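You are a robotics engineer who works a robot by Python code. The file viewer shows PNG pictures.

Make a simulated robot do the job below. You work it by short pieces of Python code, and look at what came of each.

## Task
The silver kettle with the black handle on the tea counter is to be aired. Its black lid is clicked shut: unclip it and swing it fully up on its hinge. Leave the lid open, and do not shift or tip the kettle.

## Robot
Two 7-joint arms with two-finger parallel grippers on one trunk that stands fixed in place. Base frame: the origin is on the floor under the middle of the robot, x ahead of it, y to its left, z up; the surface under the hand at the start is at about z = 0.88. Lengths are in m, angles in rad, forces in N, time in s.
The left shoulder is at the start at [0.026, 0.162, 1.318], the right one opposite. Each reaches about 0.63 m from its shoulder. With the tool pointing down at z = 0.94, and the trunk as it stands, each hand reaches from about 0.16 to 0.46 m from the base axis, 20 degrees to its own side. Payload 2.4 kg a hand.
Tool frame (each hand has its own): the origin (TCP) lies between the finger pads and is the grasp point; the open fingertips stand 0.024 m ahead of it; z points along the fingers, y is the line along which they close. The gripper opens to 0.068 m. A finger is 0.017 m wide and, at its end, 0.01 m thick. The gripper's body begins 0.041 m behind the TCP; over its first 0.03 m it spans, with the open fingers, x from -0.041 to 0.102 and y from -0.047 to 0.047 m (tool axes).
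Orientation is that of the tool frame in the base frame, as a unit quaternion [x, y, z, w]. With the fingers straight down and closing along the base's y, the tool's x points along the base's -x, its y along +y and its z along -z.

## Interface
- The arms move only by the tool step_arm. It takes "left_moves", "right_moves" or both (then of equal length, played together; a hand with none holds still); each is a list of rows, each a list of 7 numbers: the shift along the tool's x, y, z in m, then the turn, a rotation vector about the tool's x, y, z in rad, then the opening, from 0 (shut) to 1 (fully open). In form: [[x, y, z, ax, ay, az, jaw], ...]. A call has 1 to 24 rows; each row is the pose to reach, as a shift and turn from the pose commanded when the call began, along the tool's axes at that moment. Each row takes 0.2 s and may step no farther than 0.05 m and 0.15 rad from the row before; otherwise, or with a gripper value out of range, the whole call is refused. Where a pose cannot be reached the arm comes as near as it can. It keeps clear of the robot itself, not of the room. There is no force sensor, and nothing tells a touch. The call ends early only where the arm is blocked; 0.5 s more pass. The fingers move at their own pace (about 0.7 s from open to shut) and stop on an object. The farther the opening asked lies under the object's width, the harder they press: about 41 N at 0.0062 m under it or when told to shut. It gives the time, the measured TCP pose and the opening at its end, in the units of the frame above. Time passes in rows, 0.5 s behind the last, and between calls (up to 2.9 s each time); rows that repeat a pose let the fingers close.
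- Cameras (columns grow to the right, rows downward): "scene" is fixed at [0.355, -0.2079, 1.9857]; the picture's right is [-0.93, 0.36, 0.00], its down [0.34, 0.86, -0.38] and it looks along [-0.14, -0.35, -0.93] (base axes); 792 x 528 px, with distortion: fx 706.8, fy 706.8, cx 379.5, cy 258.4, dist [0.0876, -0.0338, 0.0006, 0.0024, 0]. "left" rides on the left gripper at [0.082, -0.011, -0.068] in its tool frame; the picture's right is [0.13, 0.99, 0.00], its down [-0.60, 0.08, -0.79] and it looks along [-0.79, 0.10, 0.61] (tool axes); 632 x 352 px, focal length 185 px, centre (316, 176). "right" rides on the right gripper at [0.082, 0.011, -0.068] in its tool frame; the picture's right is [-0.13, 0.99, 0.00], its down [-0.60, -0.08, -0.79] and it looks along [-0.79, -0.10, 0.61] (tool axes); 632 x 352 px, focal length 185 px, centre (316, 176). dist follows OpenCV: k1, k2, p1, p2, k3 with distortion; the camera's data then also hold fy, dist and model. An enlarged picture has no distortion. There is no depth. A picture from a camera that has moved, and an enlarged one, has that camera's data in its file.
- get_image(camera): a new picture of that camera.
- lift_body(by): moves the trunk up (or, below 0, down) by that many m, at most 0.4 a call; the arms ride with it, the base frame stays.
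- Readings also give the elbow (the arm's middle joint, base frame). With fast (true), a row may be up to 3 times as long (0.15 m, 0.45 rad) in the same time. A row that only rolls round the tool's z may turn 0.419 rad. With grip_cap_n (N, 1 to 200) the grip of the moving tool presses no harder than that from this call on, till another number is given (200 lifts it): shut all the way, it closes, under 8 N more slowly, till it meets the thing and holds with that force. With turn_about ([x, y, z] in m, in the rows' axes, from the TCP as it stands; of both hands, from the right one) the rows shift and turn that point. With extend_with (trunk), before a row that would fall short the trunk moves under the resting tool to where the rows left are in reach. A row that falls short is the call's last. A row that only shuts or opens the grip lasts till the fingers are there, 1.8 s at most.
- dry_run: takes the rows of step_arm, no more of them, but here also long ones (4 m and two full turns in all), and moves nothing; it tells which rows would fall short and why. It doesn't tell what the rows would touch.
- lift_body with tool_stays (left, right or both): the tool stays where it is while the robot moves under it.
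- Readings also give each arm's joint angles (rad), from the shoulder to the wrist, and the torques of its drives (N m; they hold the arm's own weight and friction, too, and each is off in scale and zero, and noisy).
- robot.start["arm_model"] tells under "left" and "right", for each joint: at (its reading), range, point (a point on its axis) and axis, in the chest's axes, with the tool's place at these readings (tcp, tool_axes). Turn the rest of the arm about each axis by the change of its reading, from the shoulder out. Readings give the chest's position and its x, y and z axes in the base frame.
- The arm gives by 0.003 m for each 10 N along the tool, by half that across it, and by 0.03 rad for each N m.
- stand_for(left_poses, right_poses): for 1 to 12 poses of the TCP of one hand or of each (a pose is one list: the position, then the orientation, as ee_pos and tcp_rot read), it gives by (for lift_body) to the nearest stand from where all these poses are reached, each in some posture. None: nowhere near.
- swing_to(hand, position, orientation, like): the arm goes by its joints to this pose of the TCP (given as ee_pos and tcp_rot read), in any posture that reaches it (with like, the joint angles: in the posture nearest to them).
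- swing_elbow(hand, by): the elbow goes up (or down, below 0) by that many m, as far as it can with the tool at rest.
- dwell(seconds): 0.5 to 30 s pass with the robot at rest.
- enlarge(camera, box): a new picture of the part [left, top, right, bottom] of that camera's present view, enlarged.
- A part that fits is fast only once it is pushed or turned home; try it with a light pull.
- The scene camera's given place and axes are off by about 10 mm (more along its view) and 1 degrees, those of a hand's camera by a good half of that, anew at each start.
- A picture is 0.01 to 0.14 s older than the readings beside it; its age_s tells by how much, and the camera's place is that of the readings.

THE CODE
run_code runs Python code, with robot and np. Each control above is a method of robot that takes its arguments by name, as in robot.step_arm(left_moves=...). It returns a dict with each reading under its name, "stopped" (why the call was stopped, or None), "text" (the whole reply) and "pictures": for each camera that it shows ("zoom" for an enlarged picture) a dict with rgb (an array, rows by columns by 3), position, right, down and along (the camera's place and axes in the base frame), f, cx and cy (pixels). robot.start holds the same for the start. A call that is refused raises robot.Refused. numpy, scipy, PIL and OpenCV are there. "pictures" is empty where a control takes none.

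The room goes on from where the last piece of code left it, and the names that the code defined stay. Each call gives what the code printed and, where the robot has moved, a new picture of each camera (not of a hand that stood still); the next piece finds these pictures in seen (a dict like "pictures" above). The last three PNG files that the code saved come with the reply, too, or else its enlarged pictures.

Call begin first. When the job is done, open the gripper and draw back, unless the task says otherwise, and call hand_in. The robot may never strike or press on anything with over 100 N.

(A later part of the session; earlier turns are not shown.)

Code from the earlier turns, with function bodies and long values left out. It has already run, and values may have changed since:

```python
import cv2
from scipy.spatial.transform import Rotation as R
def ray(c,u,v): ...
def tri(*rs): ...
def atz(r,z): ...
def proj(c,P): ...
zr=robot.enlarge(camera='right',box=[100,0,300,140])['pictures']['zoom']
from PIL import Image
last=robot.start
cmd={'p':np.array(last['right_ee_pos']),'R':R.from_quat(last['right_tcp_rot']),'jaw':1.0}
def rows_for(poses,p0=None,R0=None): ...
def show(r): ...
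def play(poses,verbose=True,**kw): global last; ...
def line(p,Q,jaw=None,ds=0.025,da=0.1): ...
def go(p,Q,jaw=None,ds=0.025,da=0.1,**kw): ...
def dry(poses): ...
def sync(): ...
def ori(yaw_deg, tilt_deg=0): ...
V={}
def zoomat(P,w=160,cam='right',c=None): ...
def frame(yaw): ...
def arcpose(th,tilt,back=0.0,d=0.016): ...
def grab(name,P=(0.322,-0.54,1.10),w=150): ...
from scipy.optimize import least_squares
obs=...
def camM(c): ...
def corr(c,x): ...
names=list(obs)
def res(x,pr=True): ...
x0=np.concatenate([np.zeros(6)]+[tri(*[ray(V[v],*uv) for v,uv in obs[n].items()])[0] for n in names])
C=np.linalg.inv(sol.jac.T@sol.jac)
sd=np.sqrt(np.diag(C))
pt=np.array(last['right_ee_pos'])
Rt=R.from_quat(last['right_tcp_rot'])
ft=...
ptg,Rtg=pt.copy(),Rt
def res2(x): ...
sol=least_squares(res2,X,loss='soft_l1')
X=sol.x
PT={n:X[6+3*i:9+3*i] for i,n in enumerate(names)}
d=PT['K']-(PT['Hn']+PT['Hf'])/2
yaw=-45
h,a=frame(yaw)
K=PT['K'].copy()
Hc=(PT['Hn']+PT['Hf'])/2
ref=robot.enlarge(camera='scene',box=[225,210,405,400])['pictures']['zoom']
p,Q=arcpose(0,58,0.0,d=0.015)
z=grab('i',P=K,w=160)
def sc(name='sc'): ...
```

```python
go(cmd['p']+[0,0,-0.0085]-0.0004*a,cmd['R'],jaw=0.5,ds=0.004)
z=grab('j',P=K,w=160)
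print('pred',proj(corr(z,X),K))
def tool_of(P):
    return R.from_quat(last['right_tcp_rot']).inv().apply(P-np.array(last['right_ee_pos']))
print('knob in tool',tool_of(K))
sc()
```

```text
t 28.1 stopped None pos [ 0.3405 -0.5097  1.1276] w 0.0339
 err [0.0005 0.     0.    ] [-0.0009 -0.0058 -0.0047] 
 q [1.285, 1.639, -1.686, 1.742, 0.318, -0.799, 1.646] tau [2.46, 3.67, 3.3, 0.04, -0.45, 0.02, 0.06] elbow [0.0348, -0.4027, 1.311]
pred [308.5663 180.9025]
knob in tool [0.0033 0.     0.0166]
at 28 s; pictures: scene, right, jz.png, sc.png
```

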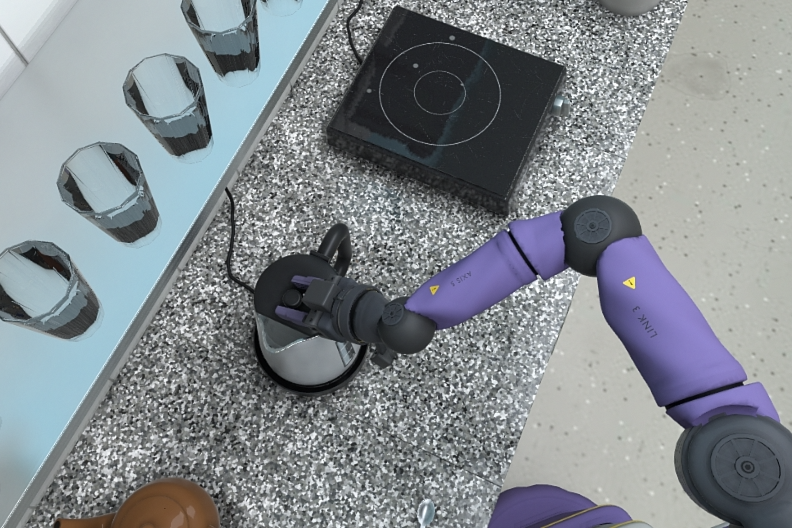

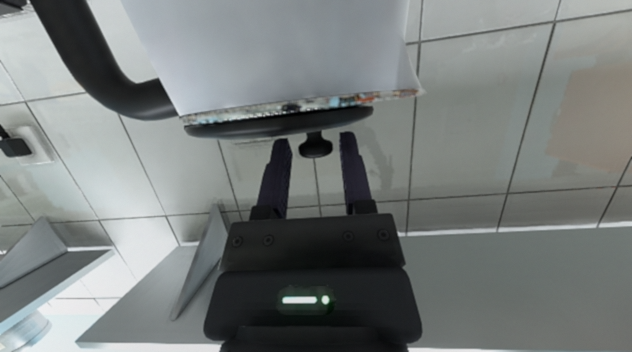

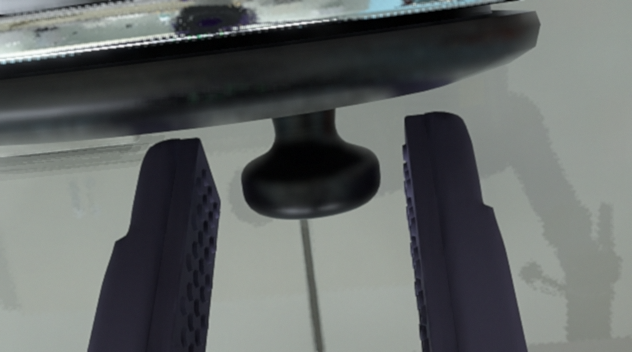

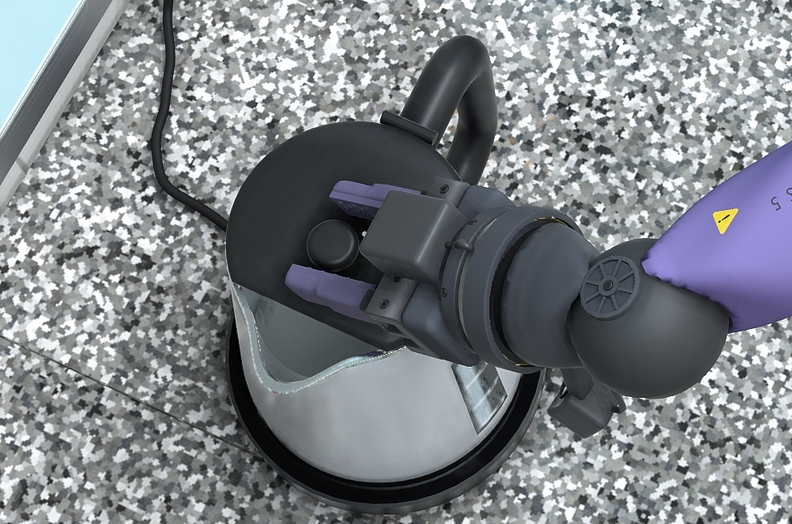

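```python
play([(cmd['p'],cmd['R'],0.42),(cmd['p'],cmd['R'],0.38)],verbose=False)
r=play([(cmd['p'],cmd['R'],0.0)]*4,grip_cap_n=35)
z=grab('k',P=K-0.02*a,w=260)
s1=sc()
def shift(A,B,box):
    l,t,r_,b=box
    ga=cv2.cvtColor(A['rgb'],cv2.COLOR_RGB2GRAY).astype(np.float32);gb=cv2.cvtColor(B['rgb'],cv2.COLOR_RGB2GRAY).astype(np.float32)
    m=14
    T=ga[t:b,l:r_];I=gb[max(0,t-m):b+m,l-m:r_+m]
    c=cv2.matchTemplate(I,T,cv2.TM_CCOEFF_NORMED);_,mx,_,loc=cv2.minMaxLoc(c)
    return (loc[0]-m,loc[1]-min(m,t),round(mx,2))
def kshift(s):
    print('spout',shift(ref,s,(250,350,310,400)),'handle',shift(ref,s,(440,38,490,90)),'foot',shift(ref,s,(255,410,330,480)))
kshift(s1)
```

```text
t 30.0 stopped None pos [ 0.3412 -0.5096  1.1284] w 0.0225
 err [0.0012 0.0001 0.0008] [ 0.001  -0.0007 -0.    ] 
 q [1.283, 1.641, -1.686, 1.74, 0.321, -0.794, 1.642] tau [2.33, 5.45, 3.0, -1.11, -0.32, -0.35, -0.01] elbow [0.0348, -0.4027, 1.311]
spout (0, 0, 0.96) handle (0, 0, 1.0) foot (0, 0, 1.0)
at 30 s; pictures: scene, right, kz.png, sc.png
```

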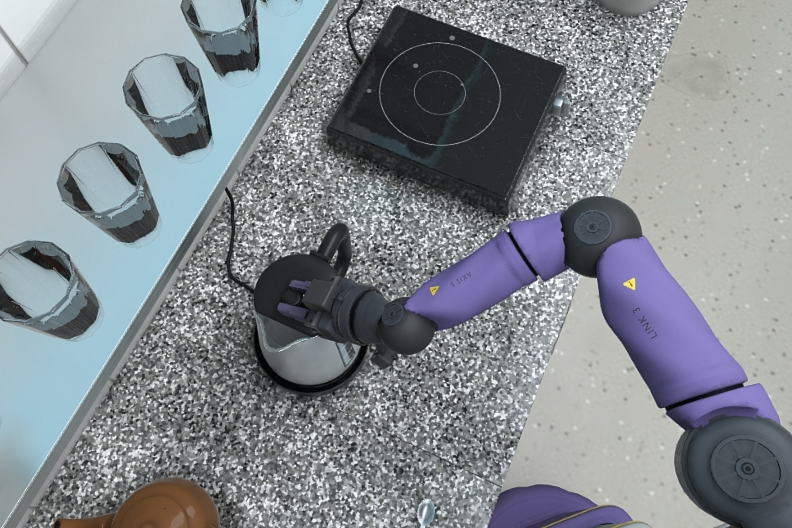

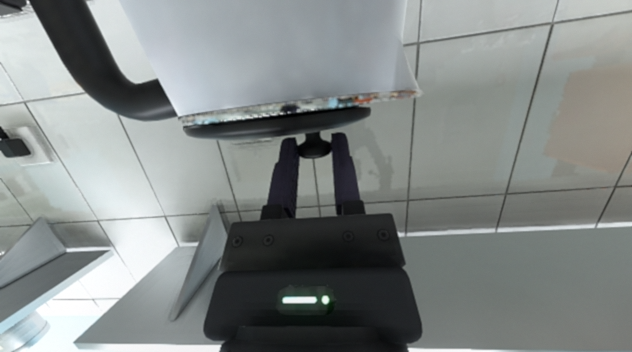

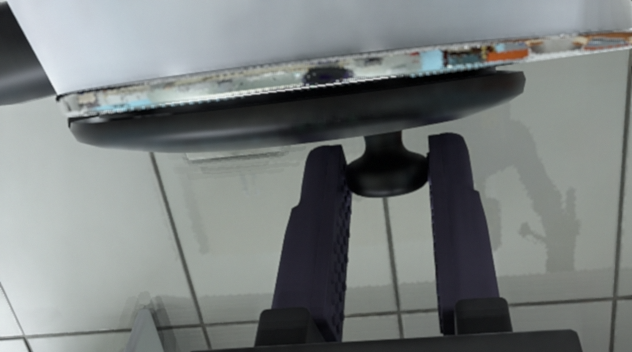

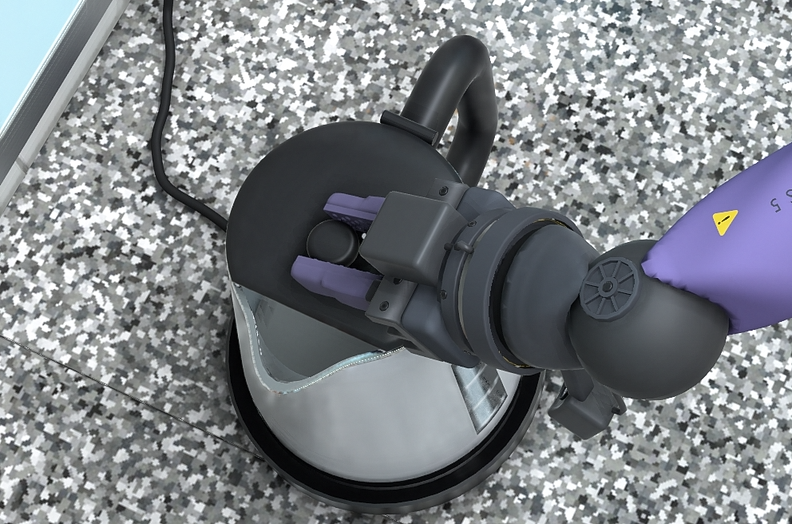

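```python
G0p=cmd['p']+0.0006*a;G0R=cmd['R']
def gp(th,jaw=0.0,off=np.zeros(3)):
    T=R.from_rotvec(h*np.radians(th));return (Hc+T.apply(G0p-Hc)+off,T*G0R,jaw)
play([gp(0)])
play([gp(t) for t in (0.5,1,1.5,2)])
kshift(sc())
play([gp(t) for t in (2.5,3,3.5,4)])
z=grab('l',P=K-0.02*a,w=300)
kshift(sc())
```

```text
t 30.3 stopped None pos [ 0.3412 -0.5097  1.1284] w 0.0225
 err [ 0.0008 -0.0004  0.0008] [ 0.001  -0.0007 -0.    ] 
 q [1.283, 1.641, -1.686, 1.74, 0.323, -0.794, 1.642] tau [2.33, 5.49, 2.96, -1.1, -0.3, -0.35, -0.01] elbow [0.0348, -0.4027, 1.311]
t 31.4 stopped None pos [ 0.3393 -0.5099  1.1302] w 0.0225
 err [-0.0002  0.0003  0.    ] [0.004  0.0019 0.0001] 
 q [1.286, 1.655, -1.681, 1.742, 0.337, -0.766, 1.651] tau [2.82, 5.78, 3.51, -0.97, -0.49, -0.32, -0.05] elbow [0.0298, -0.4024, 1.3095]
spout (0, 0, 0.94) handle (0, 0, 0.99) foot (0, 0, 1.0)
t 32.4 stopped None pos [ 0.3388 -0.5105  1.1336] w 0.0225
 err [0.0002 0.0006 0.0009] [ 0.0013  0.     -0.0013] 
 q [1.288, 1.67, -1.677, 1.744, 0.342, -0.737, 1.67] tau [2.89, 5.3, 3.63, -1.23, -0.56, -0.31, -0.01] elbow [0.0265, -0.4007, 1.31]
spout (0, -1, 0.95) handle (0, 0, 0.99) foot (0, 0, 1.0)
at 32 s; pictures: scene, right, lz.png, sc.png
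```

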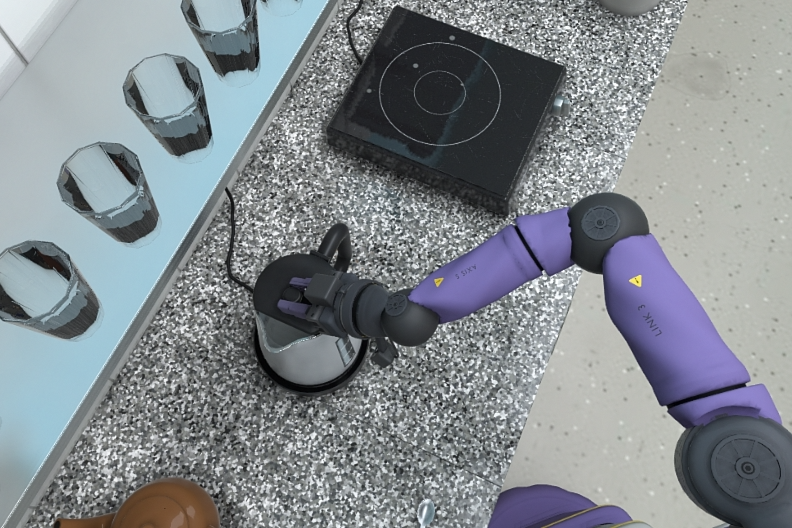

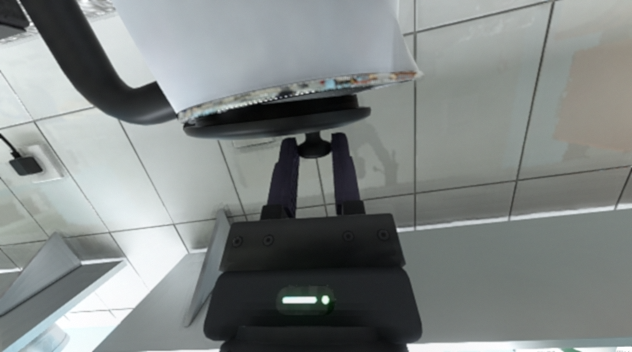

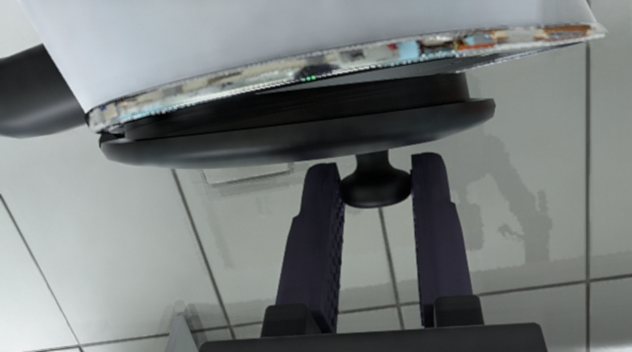

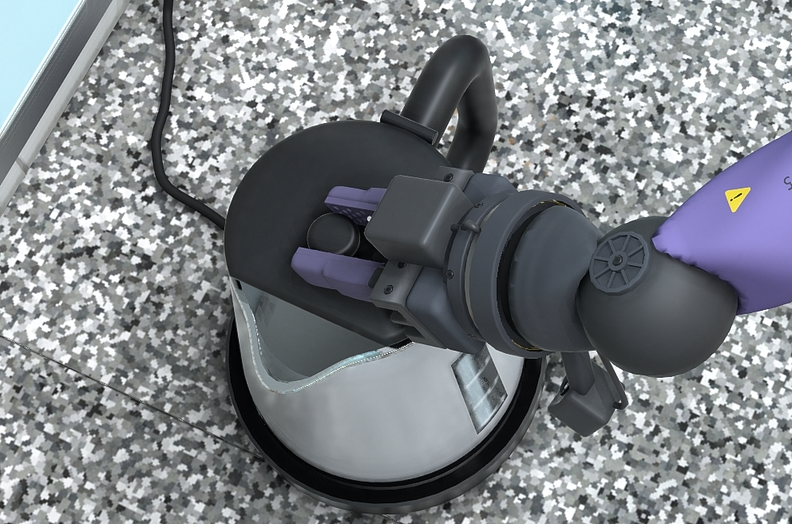

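```python
play([gp(t) for t in np.arange(5,14.1,1.5)],grip_cap_n=12)
kshift(sc())
play([gp(t) for t in np.arange(16,30.1,2)])
z=grab('m',P=Hc+0.03*a+[0,0,0.02],w=300)
kshift(sc())
```

```text
t 34.0 stopped None pos [ 0.3334 -0.5162  1.1448] w 0.0229
 err [0.0005 0.0006 0.0001] [ 0.0022 -0.      0.0033] 
 q [1.302, 1.742, -1.67, 1.74, 0.379, -0.579, 1.752] tau [2.7, 4.0, 4.14, -0.56, -0.56, -0.13, -0.07] elbow [0.0085, -0.4028, 1.3178]
spout (0, -1, 0.95) handle (0, 0, 0.99) foot (0, 0, 1.0)
t 36.1 stopped None pos [ 0.322  -0.5281  1.1616] w 0.0229
 err [0.0009 0.0005 0.0012] [ 0.0012 -0.0035  0.0035] 
 q [1.367, 1.841, -1.726, 1.695, 0.377, -0.309, 1.943] tau [1.54, 3.59, 3.04, -1.11, -0.3, -0.11, -0.07] elbow [-0.0109, -0.3994, 1.3178]
spout (0, -1, 0.96) handle (0, -1, 0.84) foot (0, 0, 1.0)
at 36 s; pictures: scene, right, mz.png, sc.png
```

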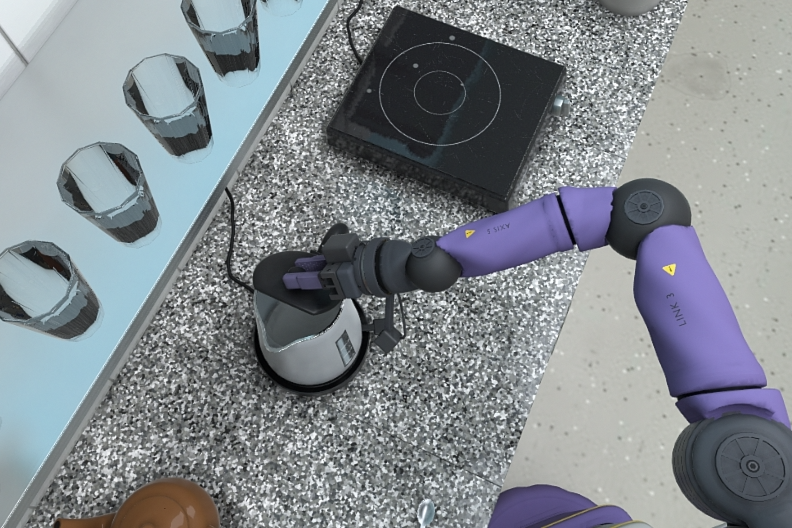

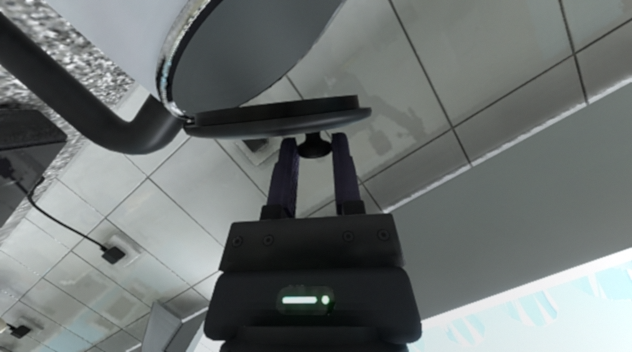

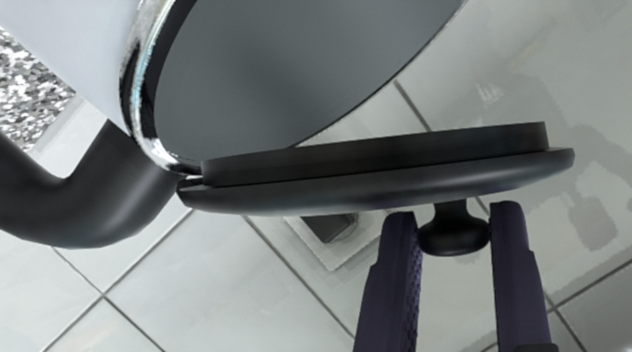

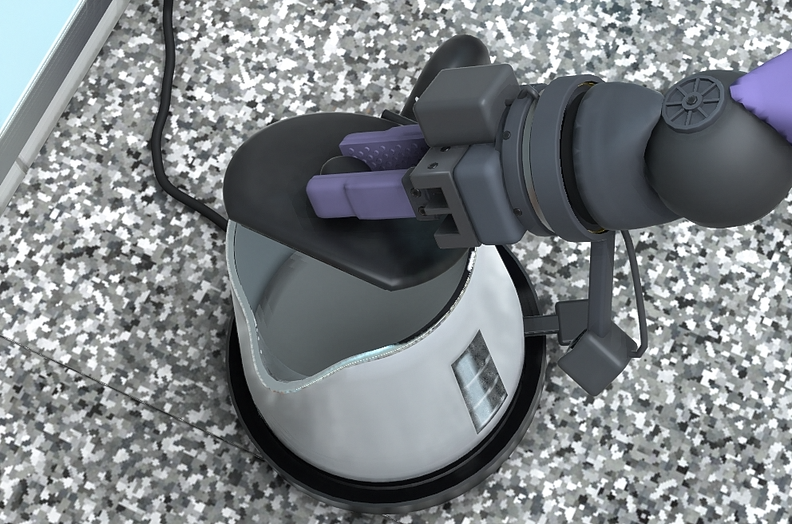

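```python
def ok(s,lim=5):
    v=shift(ref,s,(250,350,310,400));print('spout',v,'window',shift(ref,s,(470,400,505,440)));return max(abs(v[0]),abs(v[1]))<=lim
th=30
for tgt in (42,54,65):
    r=play([gp(t) for t in np.linspace(th,tgt,9)[1:]]);th=tgt
    if r['stopped'] or not ok(sc()):break
z=grab('n',P=Hc+0.02*a+[0,0,0.03],w=300)
```

```text
t 37.9 stopped None pos [ 0.3099 -0.5384  1.1693] w 0.0229
 err [-0.0006  0.0008  0.0004] [0.002  0.0009 0.0044] 
 q [1.471, 1.894, -1.817, 1.63, 0.393, -0.11, 2.054] tau [0.92, 3.37, 3.1, -0.45, -0.08, -0.15, 0.03] elbow [-0.0268, -0.3955, 1.3152]
spout (0, -1, 0.96) window (1, -2, 0.8)
t 39.8 stopped None pos [ 0.2975 -0.551   1.175 ] w 0.0229
 err [-0.0013 -0.0001  0.001 ] [0.003  0.     0.0051] 
 q [1.609, 1.934, -1.939, 1.536, 0.449, 0.091, 2.121] tau [0.5, 1.25, 3.87, -1.05, -0.05, 0.01, 0.0] elbow [-0.0363, -0.3935, 1.304]
spout (0, -1, 0.95) window (1, -2, 0.8)
t 41.8 stopped None pos [ 0.2872 -0.5624  1.1763] w 0.0229
 err [-0.0005 -0.0004  0.0007] [-0.0017 -0.0016  0.0047] 
 q [1.716, 1.948, -2.053, 1.431, 0.541, 0.276, 2.157] tau [0.45, -0.04, 2.92, -1.07, 0.05, -0.03, -0.11] elbow [-0.0364, -0.3931, 1.2956]
spout (0, -1, 0.95) window (1, -2, 0.8)
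at 42 s; pictures: scene, right, sc.png, nz.png
```

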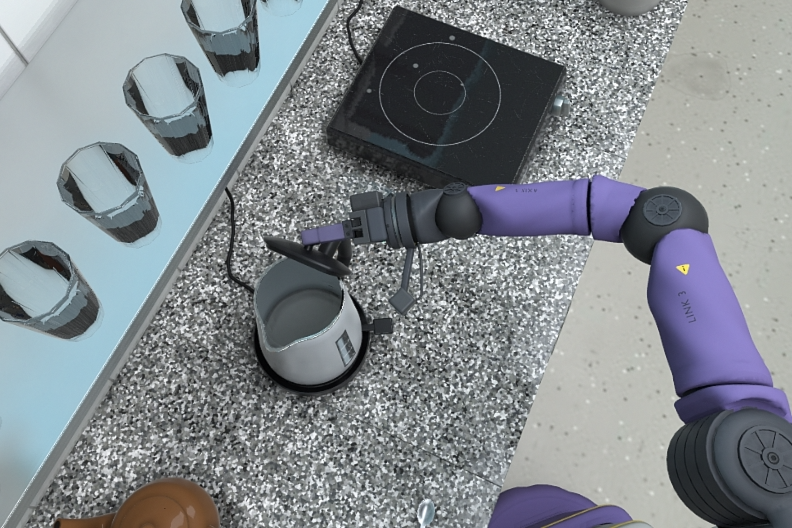

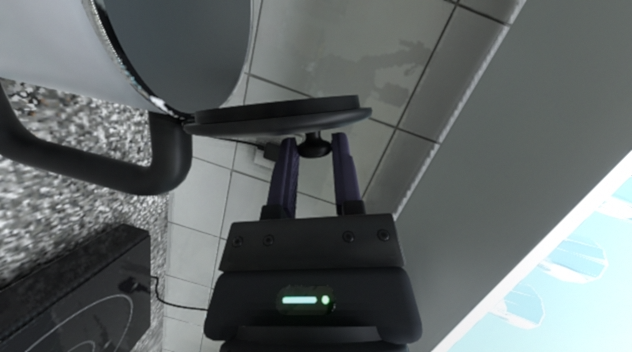

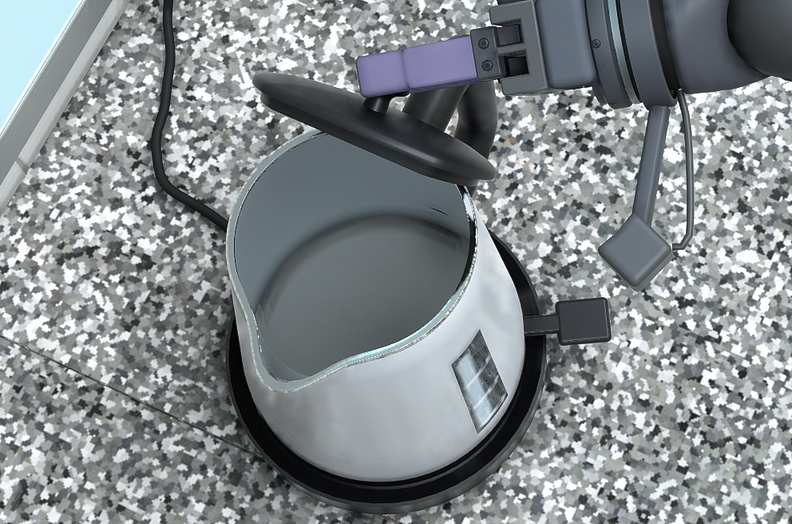

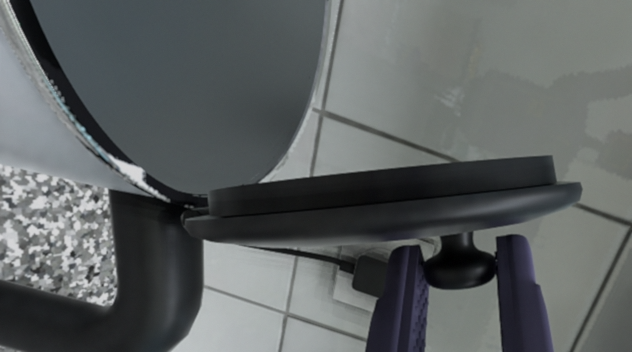

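```python
def hz():
    return robot.enlarge(camera='right',box=[170,70,390,192])['pictures']['zoom']
href=hz();sref=sc('sref')
def subshift(A,B,box,m=14):
    l,t,r_,b=box
    ga=cv2.cvtColor(A['rgb'],cv2.COLOR_RGB2GRAY).astype(np.float32);gb=cv2.cvtColor(B['rgb'],cv2.COLOR_RGB2GRAY).astype(np.float32)
    c=cv2.matchTemplate(gb[t-m:b+m,l-m:r_+m],ga[t:b,l:r_],cv2.TM_CCOEFF_NORMED);_,mx,_,(x,y)=cv2.minMaxLoc(c)
    dx=dy=0
    if 0<x<c.shape[1]-1 and 0<y<c.shape[0]-1:
        dx=0.5*(c[y,x-1]-c[y,x+1])/(c[y,x-1]-2*c[y,x]+c[y,x+1]);dy=0.5*(c[y-1,x]-c[y+1,x])/(c[y-1,x]-2*c[y,x]+c[y+1,x])
    return np.array([x-m+dx,y-m+dy,mx]).round(2)
def creep(to,step=2):
    global th
    while th<to-1e-6:
        r=play([gp(th+step/2),gp(th+step)],verbose=False,grip_cap_n=4);th+=step
        s=sc();hh=hz();Image.fromarray(hh['rgb']).save('hh.png')
        k=subshift(sref,s,(255,360,310,395));l=subshift(href,hh,(500,60,590,140))
        print(th,'kettle',k,'lid',l,'w',r['right_gripper_width'],'tau',r['right_joint torques'],(np.array(r['right_ee_pos'])-cmd['p']).round(4))
        if r['stopped'] or np.hypot(*k[:2])>2.0 or np.hypot(*l[:2])>4:break
creep(91)
```

```text
67 kettle [0.02 0.06 0.98] lid [0.95 1.62 0.98] w 0.0235 tau [0.23, -1.0, 3.08, 0.06, 0.14, 0.15, 0.11] [-0.0003 -0.0003  0.0008]
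69 kettle [-0.02  0.01  0.99] lid [2.07 1.31 0.98] w 0.0235 tau [0.88, -1.0, 3.18, -0.37, 0.21, 0.3, 0.02] [0.0006 0.0006 0.0001]
71 kettle [0.07 0.04 0.98] lid [2.   0.46 0.96] w 0.0235 tau [0.32, -1.62, 2.85, 0.26, 0.07, 0.19, 0.07] [ 0.0005 -0.0007 -0.0001]
73 kettle [0.   0.02 0.99] lid [0.59 1.81 0.91] w 0.0235 tau [0.65, -2.5, 2.9, -0.6, 0.16, 0.17, 0.06] [0.0004 0.0003 0.0001]
75 kettle [0.01 0.02 0.99] lid [0.21 1.22 0.91] w 0.0235 tau [0.33, -2.84, 3.08, -0.49, 0.17, 0.24, 0.07] [0.0001 0.0004 0.0007]
77 kettle [0.   0.02 0.99] lid [2.06 0.94 0.9 ] w 0.0235 tau [0.48, -1.85, 2.82, -0.05, 0.1, 0.1, 0.03] [-0.0001 -0.0006  0.0005]
79 kettle [0.07 0.02 0.98] lid [1.82 0.78 0.86] w 0.0235 tau [0.36, -2.8, 2.21, -0.04, 0.06, 0.26, 0.0] [ 0.     -0.0014  0.0002]
81 kettle [-0.02  0.06  0.98] lid [-0.03  0.45  0.83] w 0.0235 tau [0.48, -3.49, 3.88, -0.74, 0.33, 0.52, 0.12] [-0.0003 -0.0001  0.0017]
83 kettle [ 0.64 -1.09  0.95] lid [-4.15 -4.06  0.83] w 0.0235 tau [-0.14, -1.62, 2.69, -1.69, 0.39, 0.0, 0.08] [0.0015 0.002  0.0008]
at 49 s; pictures: scene, right, sref.png, sc.png, hh.png
```

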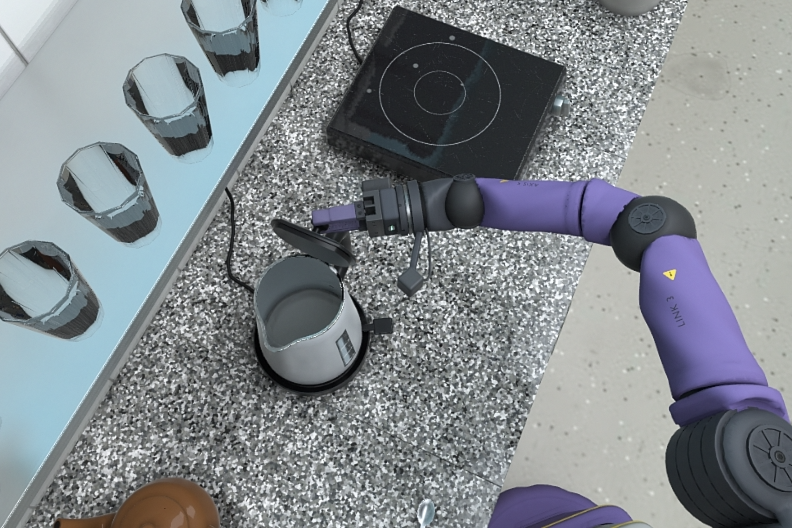

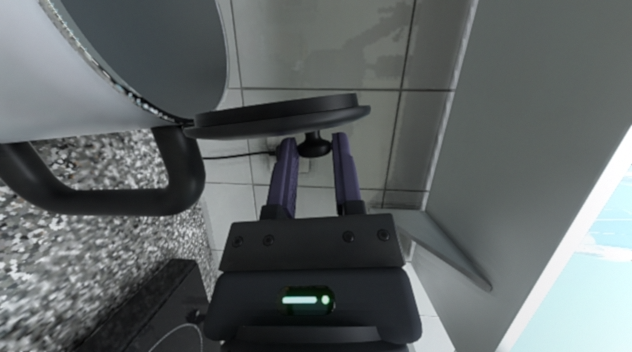

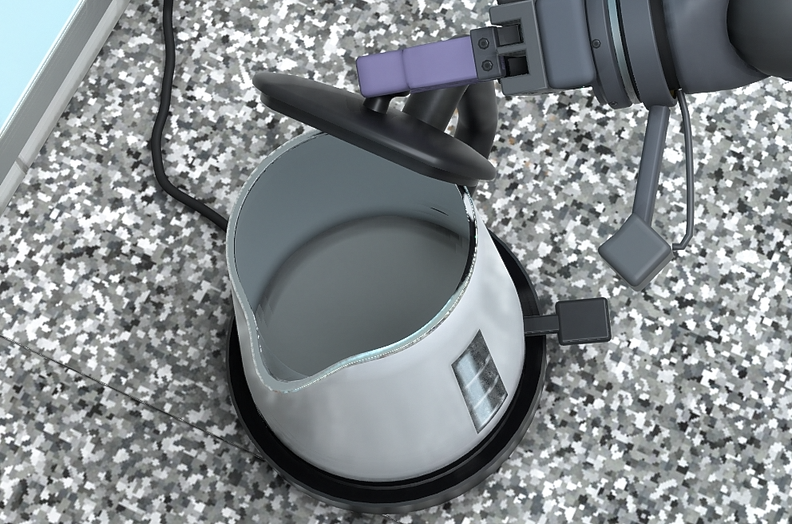

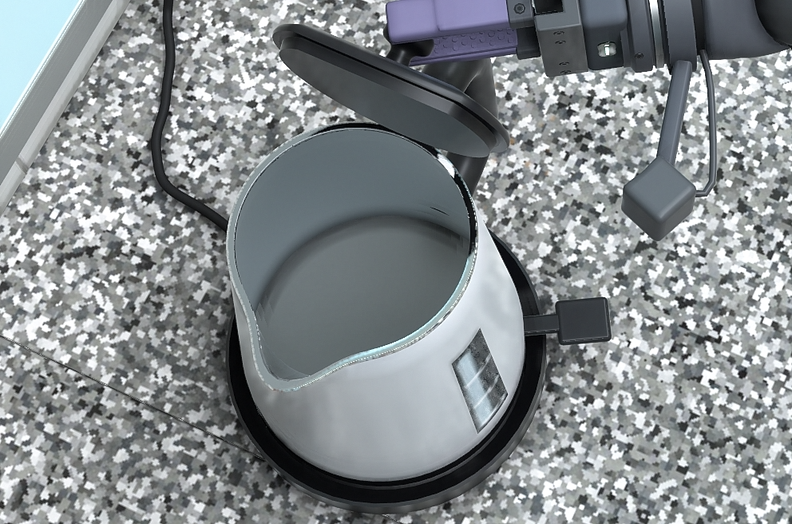

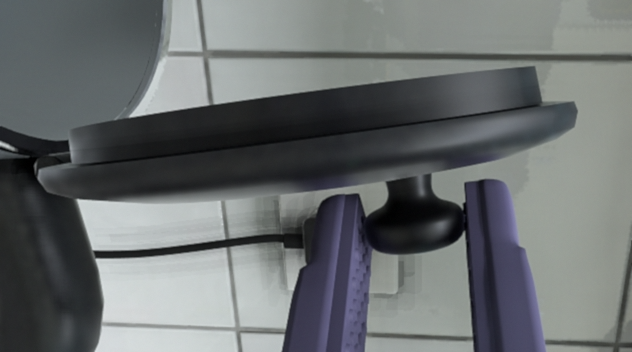

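```python
def sc2(name='sc2'):
    z=robot.enlarge(camera='scene',box=[235,190,395,370])['pictures']['zoom'];Image.fromarray(z['rgb']).save(name+'.png');return z
s83=sc('s83');h83=hz()
for t in (84,85):
    r=play([gp(t)],verbose=False);th=t
    s=sc();hh=hz();Image.fromarray(hh['rgb']).save('hh.png')
    k=subshift(sref,s,(255,360,310,395));l=subshift(h83,hh,(500,60,590,140))
    print(th,'kettle',k,'rimback',subshift(s83,s,(300,118,380,145)),'lidtop',subshift(s83,s,(268,20,330,70)),'lid in hand',l,'w',r['right_gripper_width'],'tau',r['right_joint torques'],(np.array(r['right_ee_pos'])-cmd['p']).round(4))
    if np.hypot(*k[:2])>4:break
```

```text
84 kettle [ 1.33 -5.01  0.96] rimback [ 1.04 -2.81  0.85] lidtop [ 1.3  -4.03  0.87] lid in hand [-1.53 -3.86  0.99] w 0.0235 tau [0.3, -1.45, 2.43, -1.75, 0.4, -0.11, 0.01] [0.0012 0.0009 0.0015]
at 49 s; pictures: scene, s83.png, sc.png, hh.png
```

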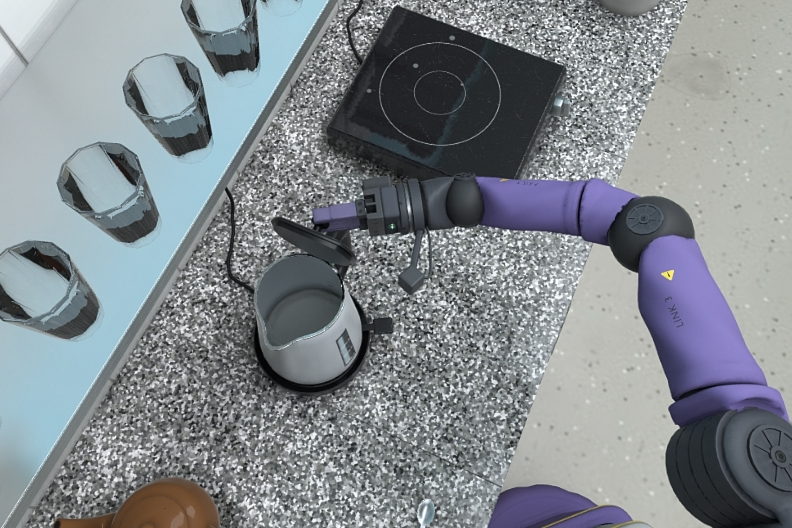

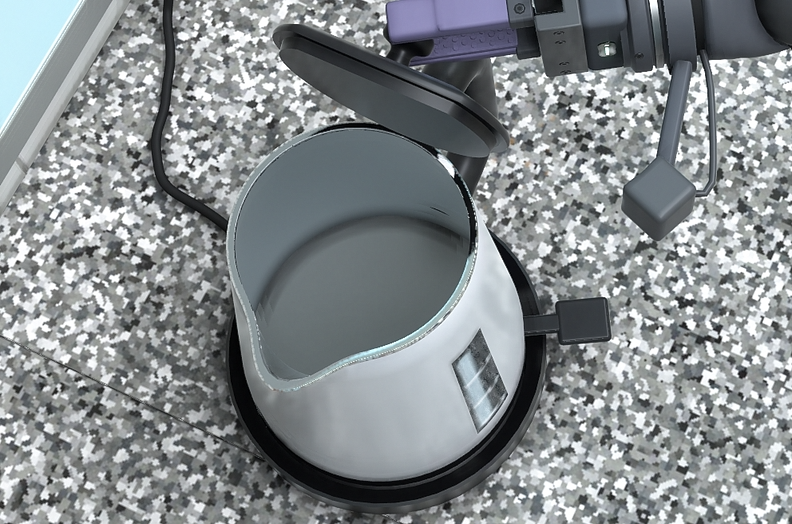

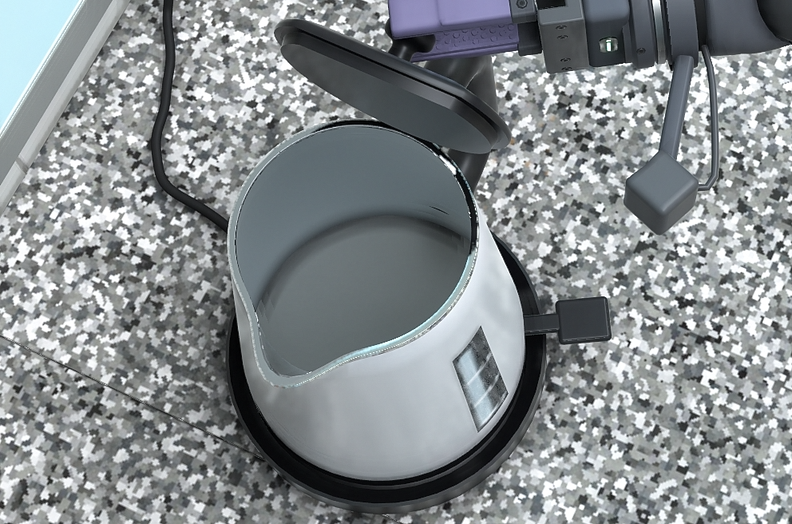

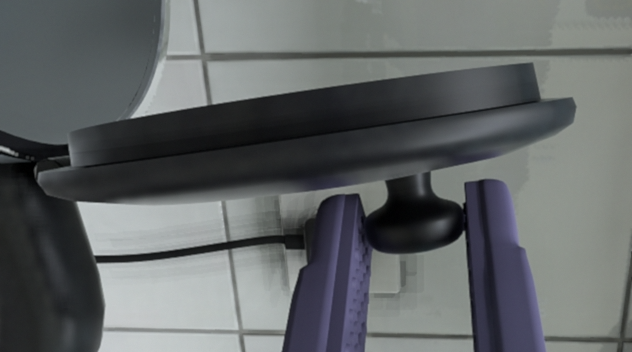

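```python
for t in (83,82.3,81.6,81):
    r=play([gp(t),gp(t)],verbose=False);th=t
    s=sc()
    k=subshift(sref,s,(255,360,310,395))
    print(th,'kettle',k,'rimback',subshift(s83,s,(300,118,380,145)),'lidtop',subshift(s83,s,(268,20,330,70)),'w',r['right_gripper_width'],'tau',r['right_joint torques'],(np.array(r['right_ee_pos'])-cmd['p']).round(4))
    if np.hypot(*k[:2])<0.7:break
```

```text
83 kettle [ 1.11 -1.87  0.95] rimback [-0.15 -0.31  0.94] lidtop [ 0.7  -0.42  0.97] w 0.0235 tau [-0.37, -1.23, 2.77, -1.65, 0.21, -0.11, 0.06] [0.0014 0.0006 0.0004]
82.3 kettle [ 0.86 -0.71  0.96] rimback [0.34 0.35 0.94] lidtop [-0.2   0.48  0.98] w 0.0235 tau [-0.2, -1.82, 3.09, -1.4, 0.27, -0.11, 0.08] [0.0012 0.0013 0.001 ]
81.6 kettle [ 0.65 -0.21  0.93] rimback [-0.43  0.57  0.93] lidtop [-0.24  0.78  0.97] w 0.0233 tau [0.03, -2.98, 2.37, -0.7, 0.1, 0.16, 0.01] [0.0005 0.0007 0.001 ]
at 51 s; pictures: scene, sc.png
```

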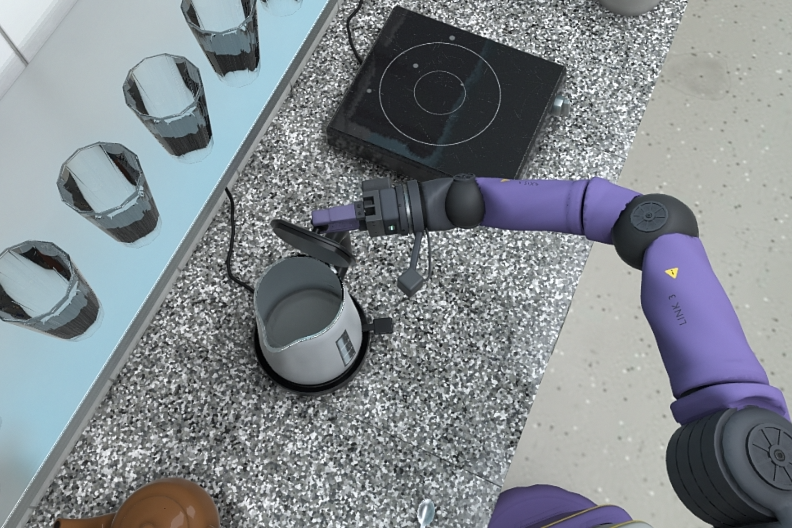

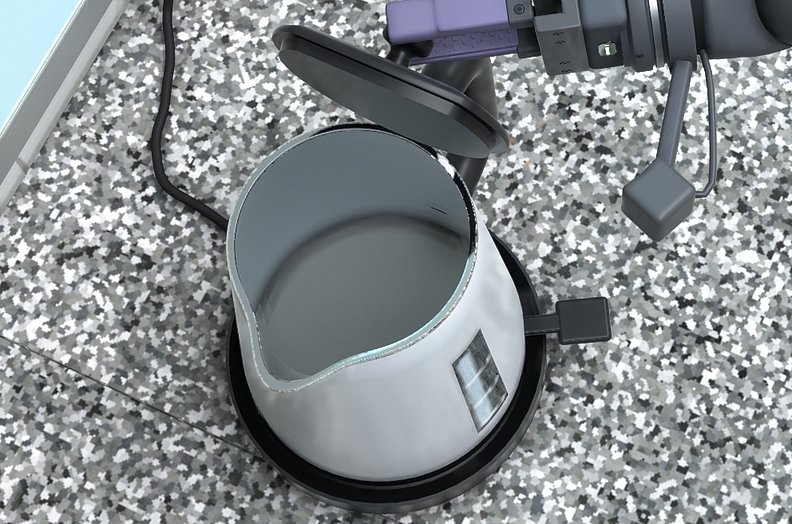

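```python
sA=sc('sA')
r=play([gp(th,0.38),gp(th,0.42),gp(th,0.46),gp(th,0.48),gp(th,0.48)])
s=sc();print('kettle',subshift(sref,s,(255,360,310,395)),'lidtop',subshift(sA,s,(268,20,330,70)))
robot.dwell(seconds=3)
s=sc();print('kettle',subshift(sref,s,(255,360,310,395)),'lidtop',subshift(sA,s,(268,20,330,70)))
hh=hz();Image.fromarray(hh['rgb']).save('hh.png')
```

```text
t 52.8 stopped None pos [ 0.2701 -0.5779  1.172 ] w 0.0328
 err [-0.0009  0.0008 -0.0003] [ 0.0021 -0.0053  0.002 ] 
 q [1.852, 1.936, -2.258, 1.25, 0.728, 0.565, 2.229] tau [0.4, -3.21, 3.31, -0.27, 0.21, 0.46, 0.07] elbow [-0.0316, -0.3925, 1.2856]
kettle [ 0.39 -0.24  0.94] lidtop [-0.17  0.19  0.99]
kettle [ 0.39 -0.24  0.94] lidtop [-0.17  0.19  0.99]
at 56 s; pictures: scene, right, sA.png, sc.png, hh.png
```

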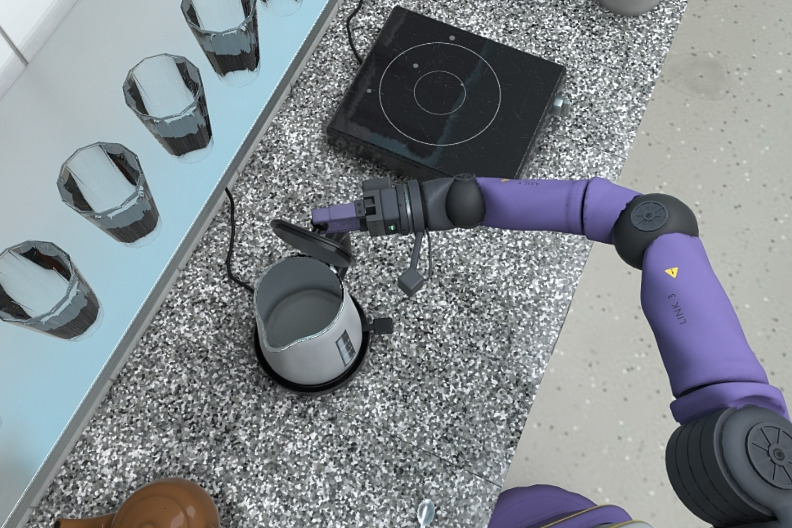

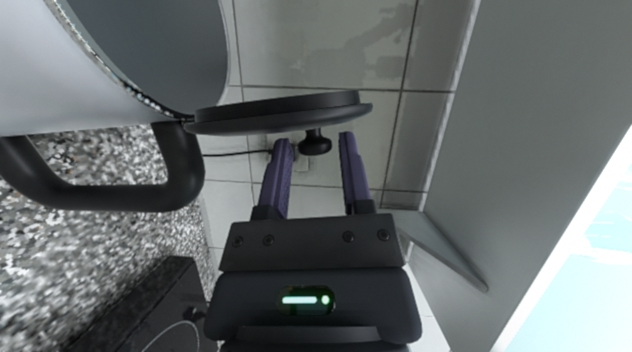

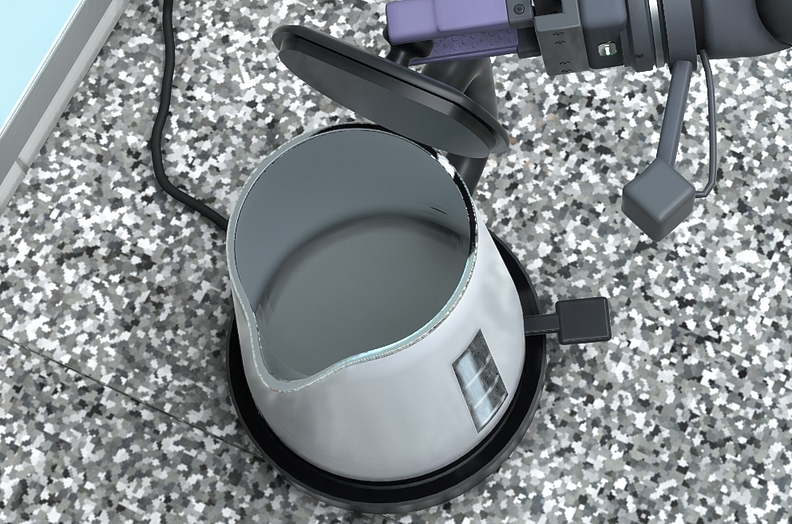

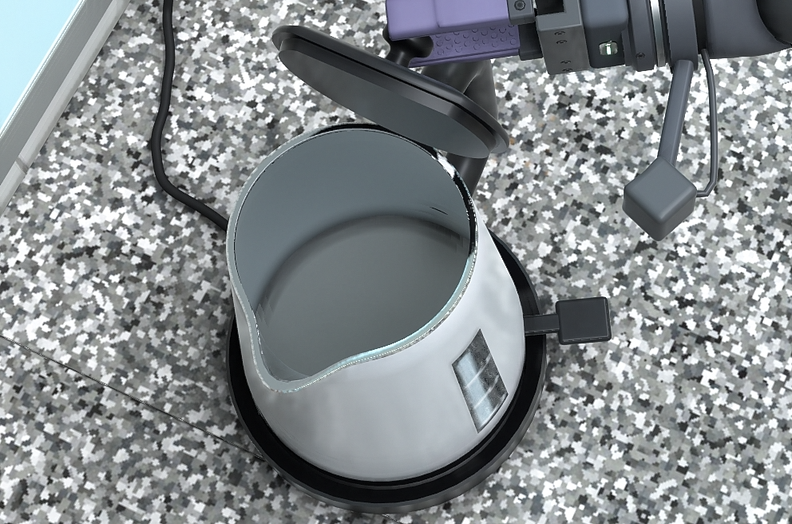

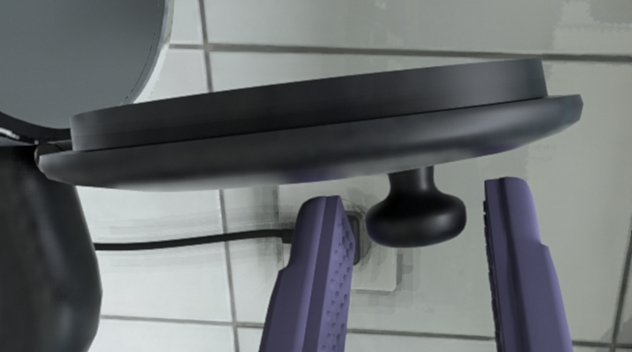

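```python
zt=cmd['R'].apply([0,0,1])
go(cmd['p']-0.04*zt,cmd['R'],ds=0.008)
go(cmd['p']-0.09*h+[0,0,0.02],cmd['R'],jaw=1.0,ds=0.02)
robot.dwell(seconds=10)
s=sc();print('kettle vs start',subshift(ref,s,(255,360,310,395)),'foot',subshift(ref,s,(255,410,330,480)),'lidtop',subshift(sA,s,(268,20,330,70)))
c=robot.get_image(camera='right')['pictures']['right']
z=zoomat(Hc+[0,0,0.03]+0.02*a,260,c=c)
Image.fromarray(z['rgb']).save('fin.png')
for t in (78,80,82,84):
    print(t,proj(corr(z,X),Hc+R.from_rotvec(h*np.radians(t)).apply(K-Hc)))
```

```text
t 57.3 stopped None pos [ 0.2316 -0.5685  1.1778] w 0.0328
 err [-0.0006  0.001   0.0024] [ 0.0021 -0.0053  0.002 ] 
 q [1.728, 2.084, -2.14, 1.389, 0.677, 0.576, 2.236] tau [-0.52, -1.24, 3.48, -0.16, 0.19, 0.51, 0.08] elbow [-0.0701, -0.3819, 1.2886]
t 58.7 stopped None pos [ 0.1686 -0.5044  1.1969] w 0.068
 err [0.     0.0015 0.0015] [ 0.0005 -0.0013 -0.0001] 
 q [1.571, 2.456, -2.012, 1.845, 0.654, 0.503, 2.155] tau [-2.26, -0.09, 3.41, 0.12, 0.14, 0.54, 0.08] elbow [-0.1477, -0.3317, 1.3089]
kettle vs start [ 0.99 -1.3   0.91] foot [ 0.38 -1.2   0.99] lidtop [-0.17  0.19  0.99]
78 [414.2893 243.58  ]
80 [413.7273 249.1678]
82 [412.9905 254.6781]
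84 [412.0819 260.1054]
at 69 s; pictures: scene, right, sc.png, fin.png
```

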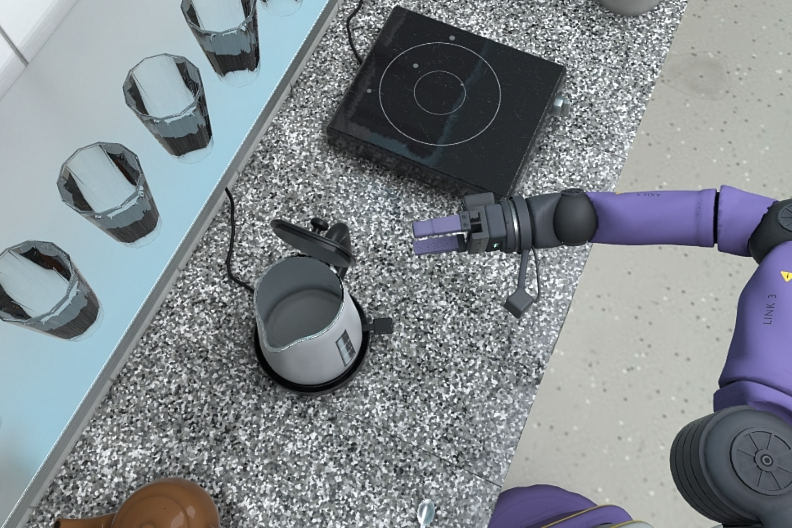

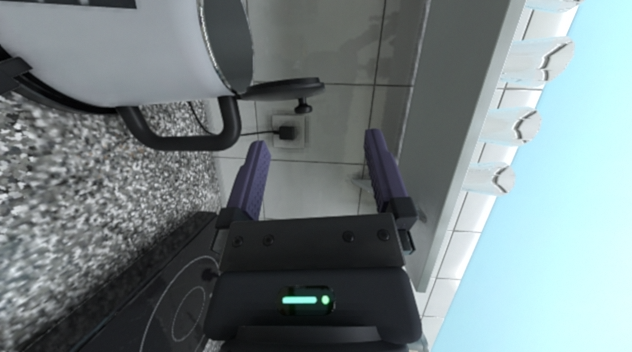

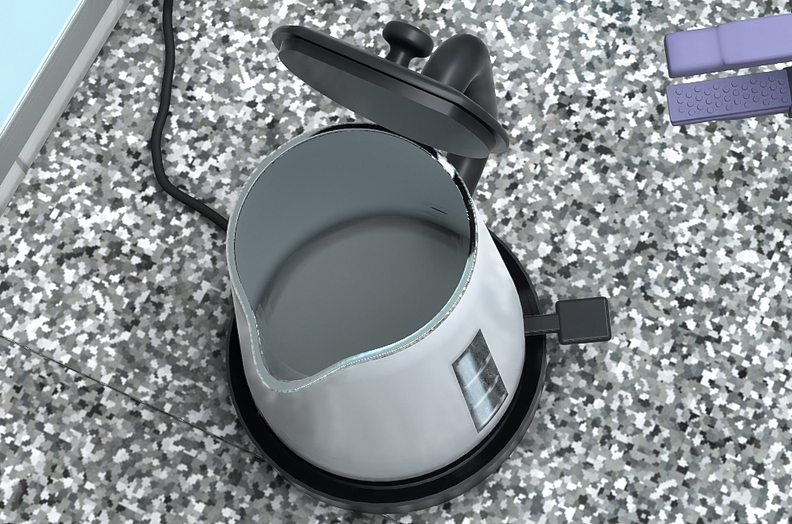

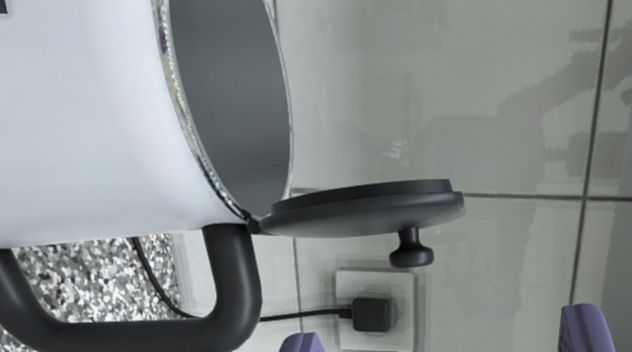

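Request:
hand_in()

```text
Handed in.
```

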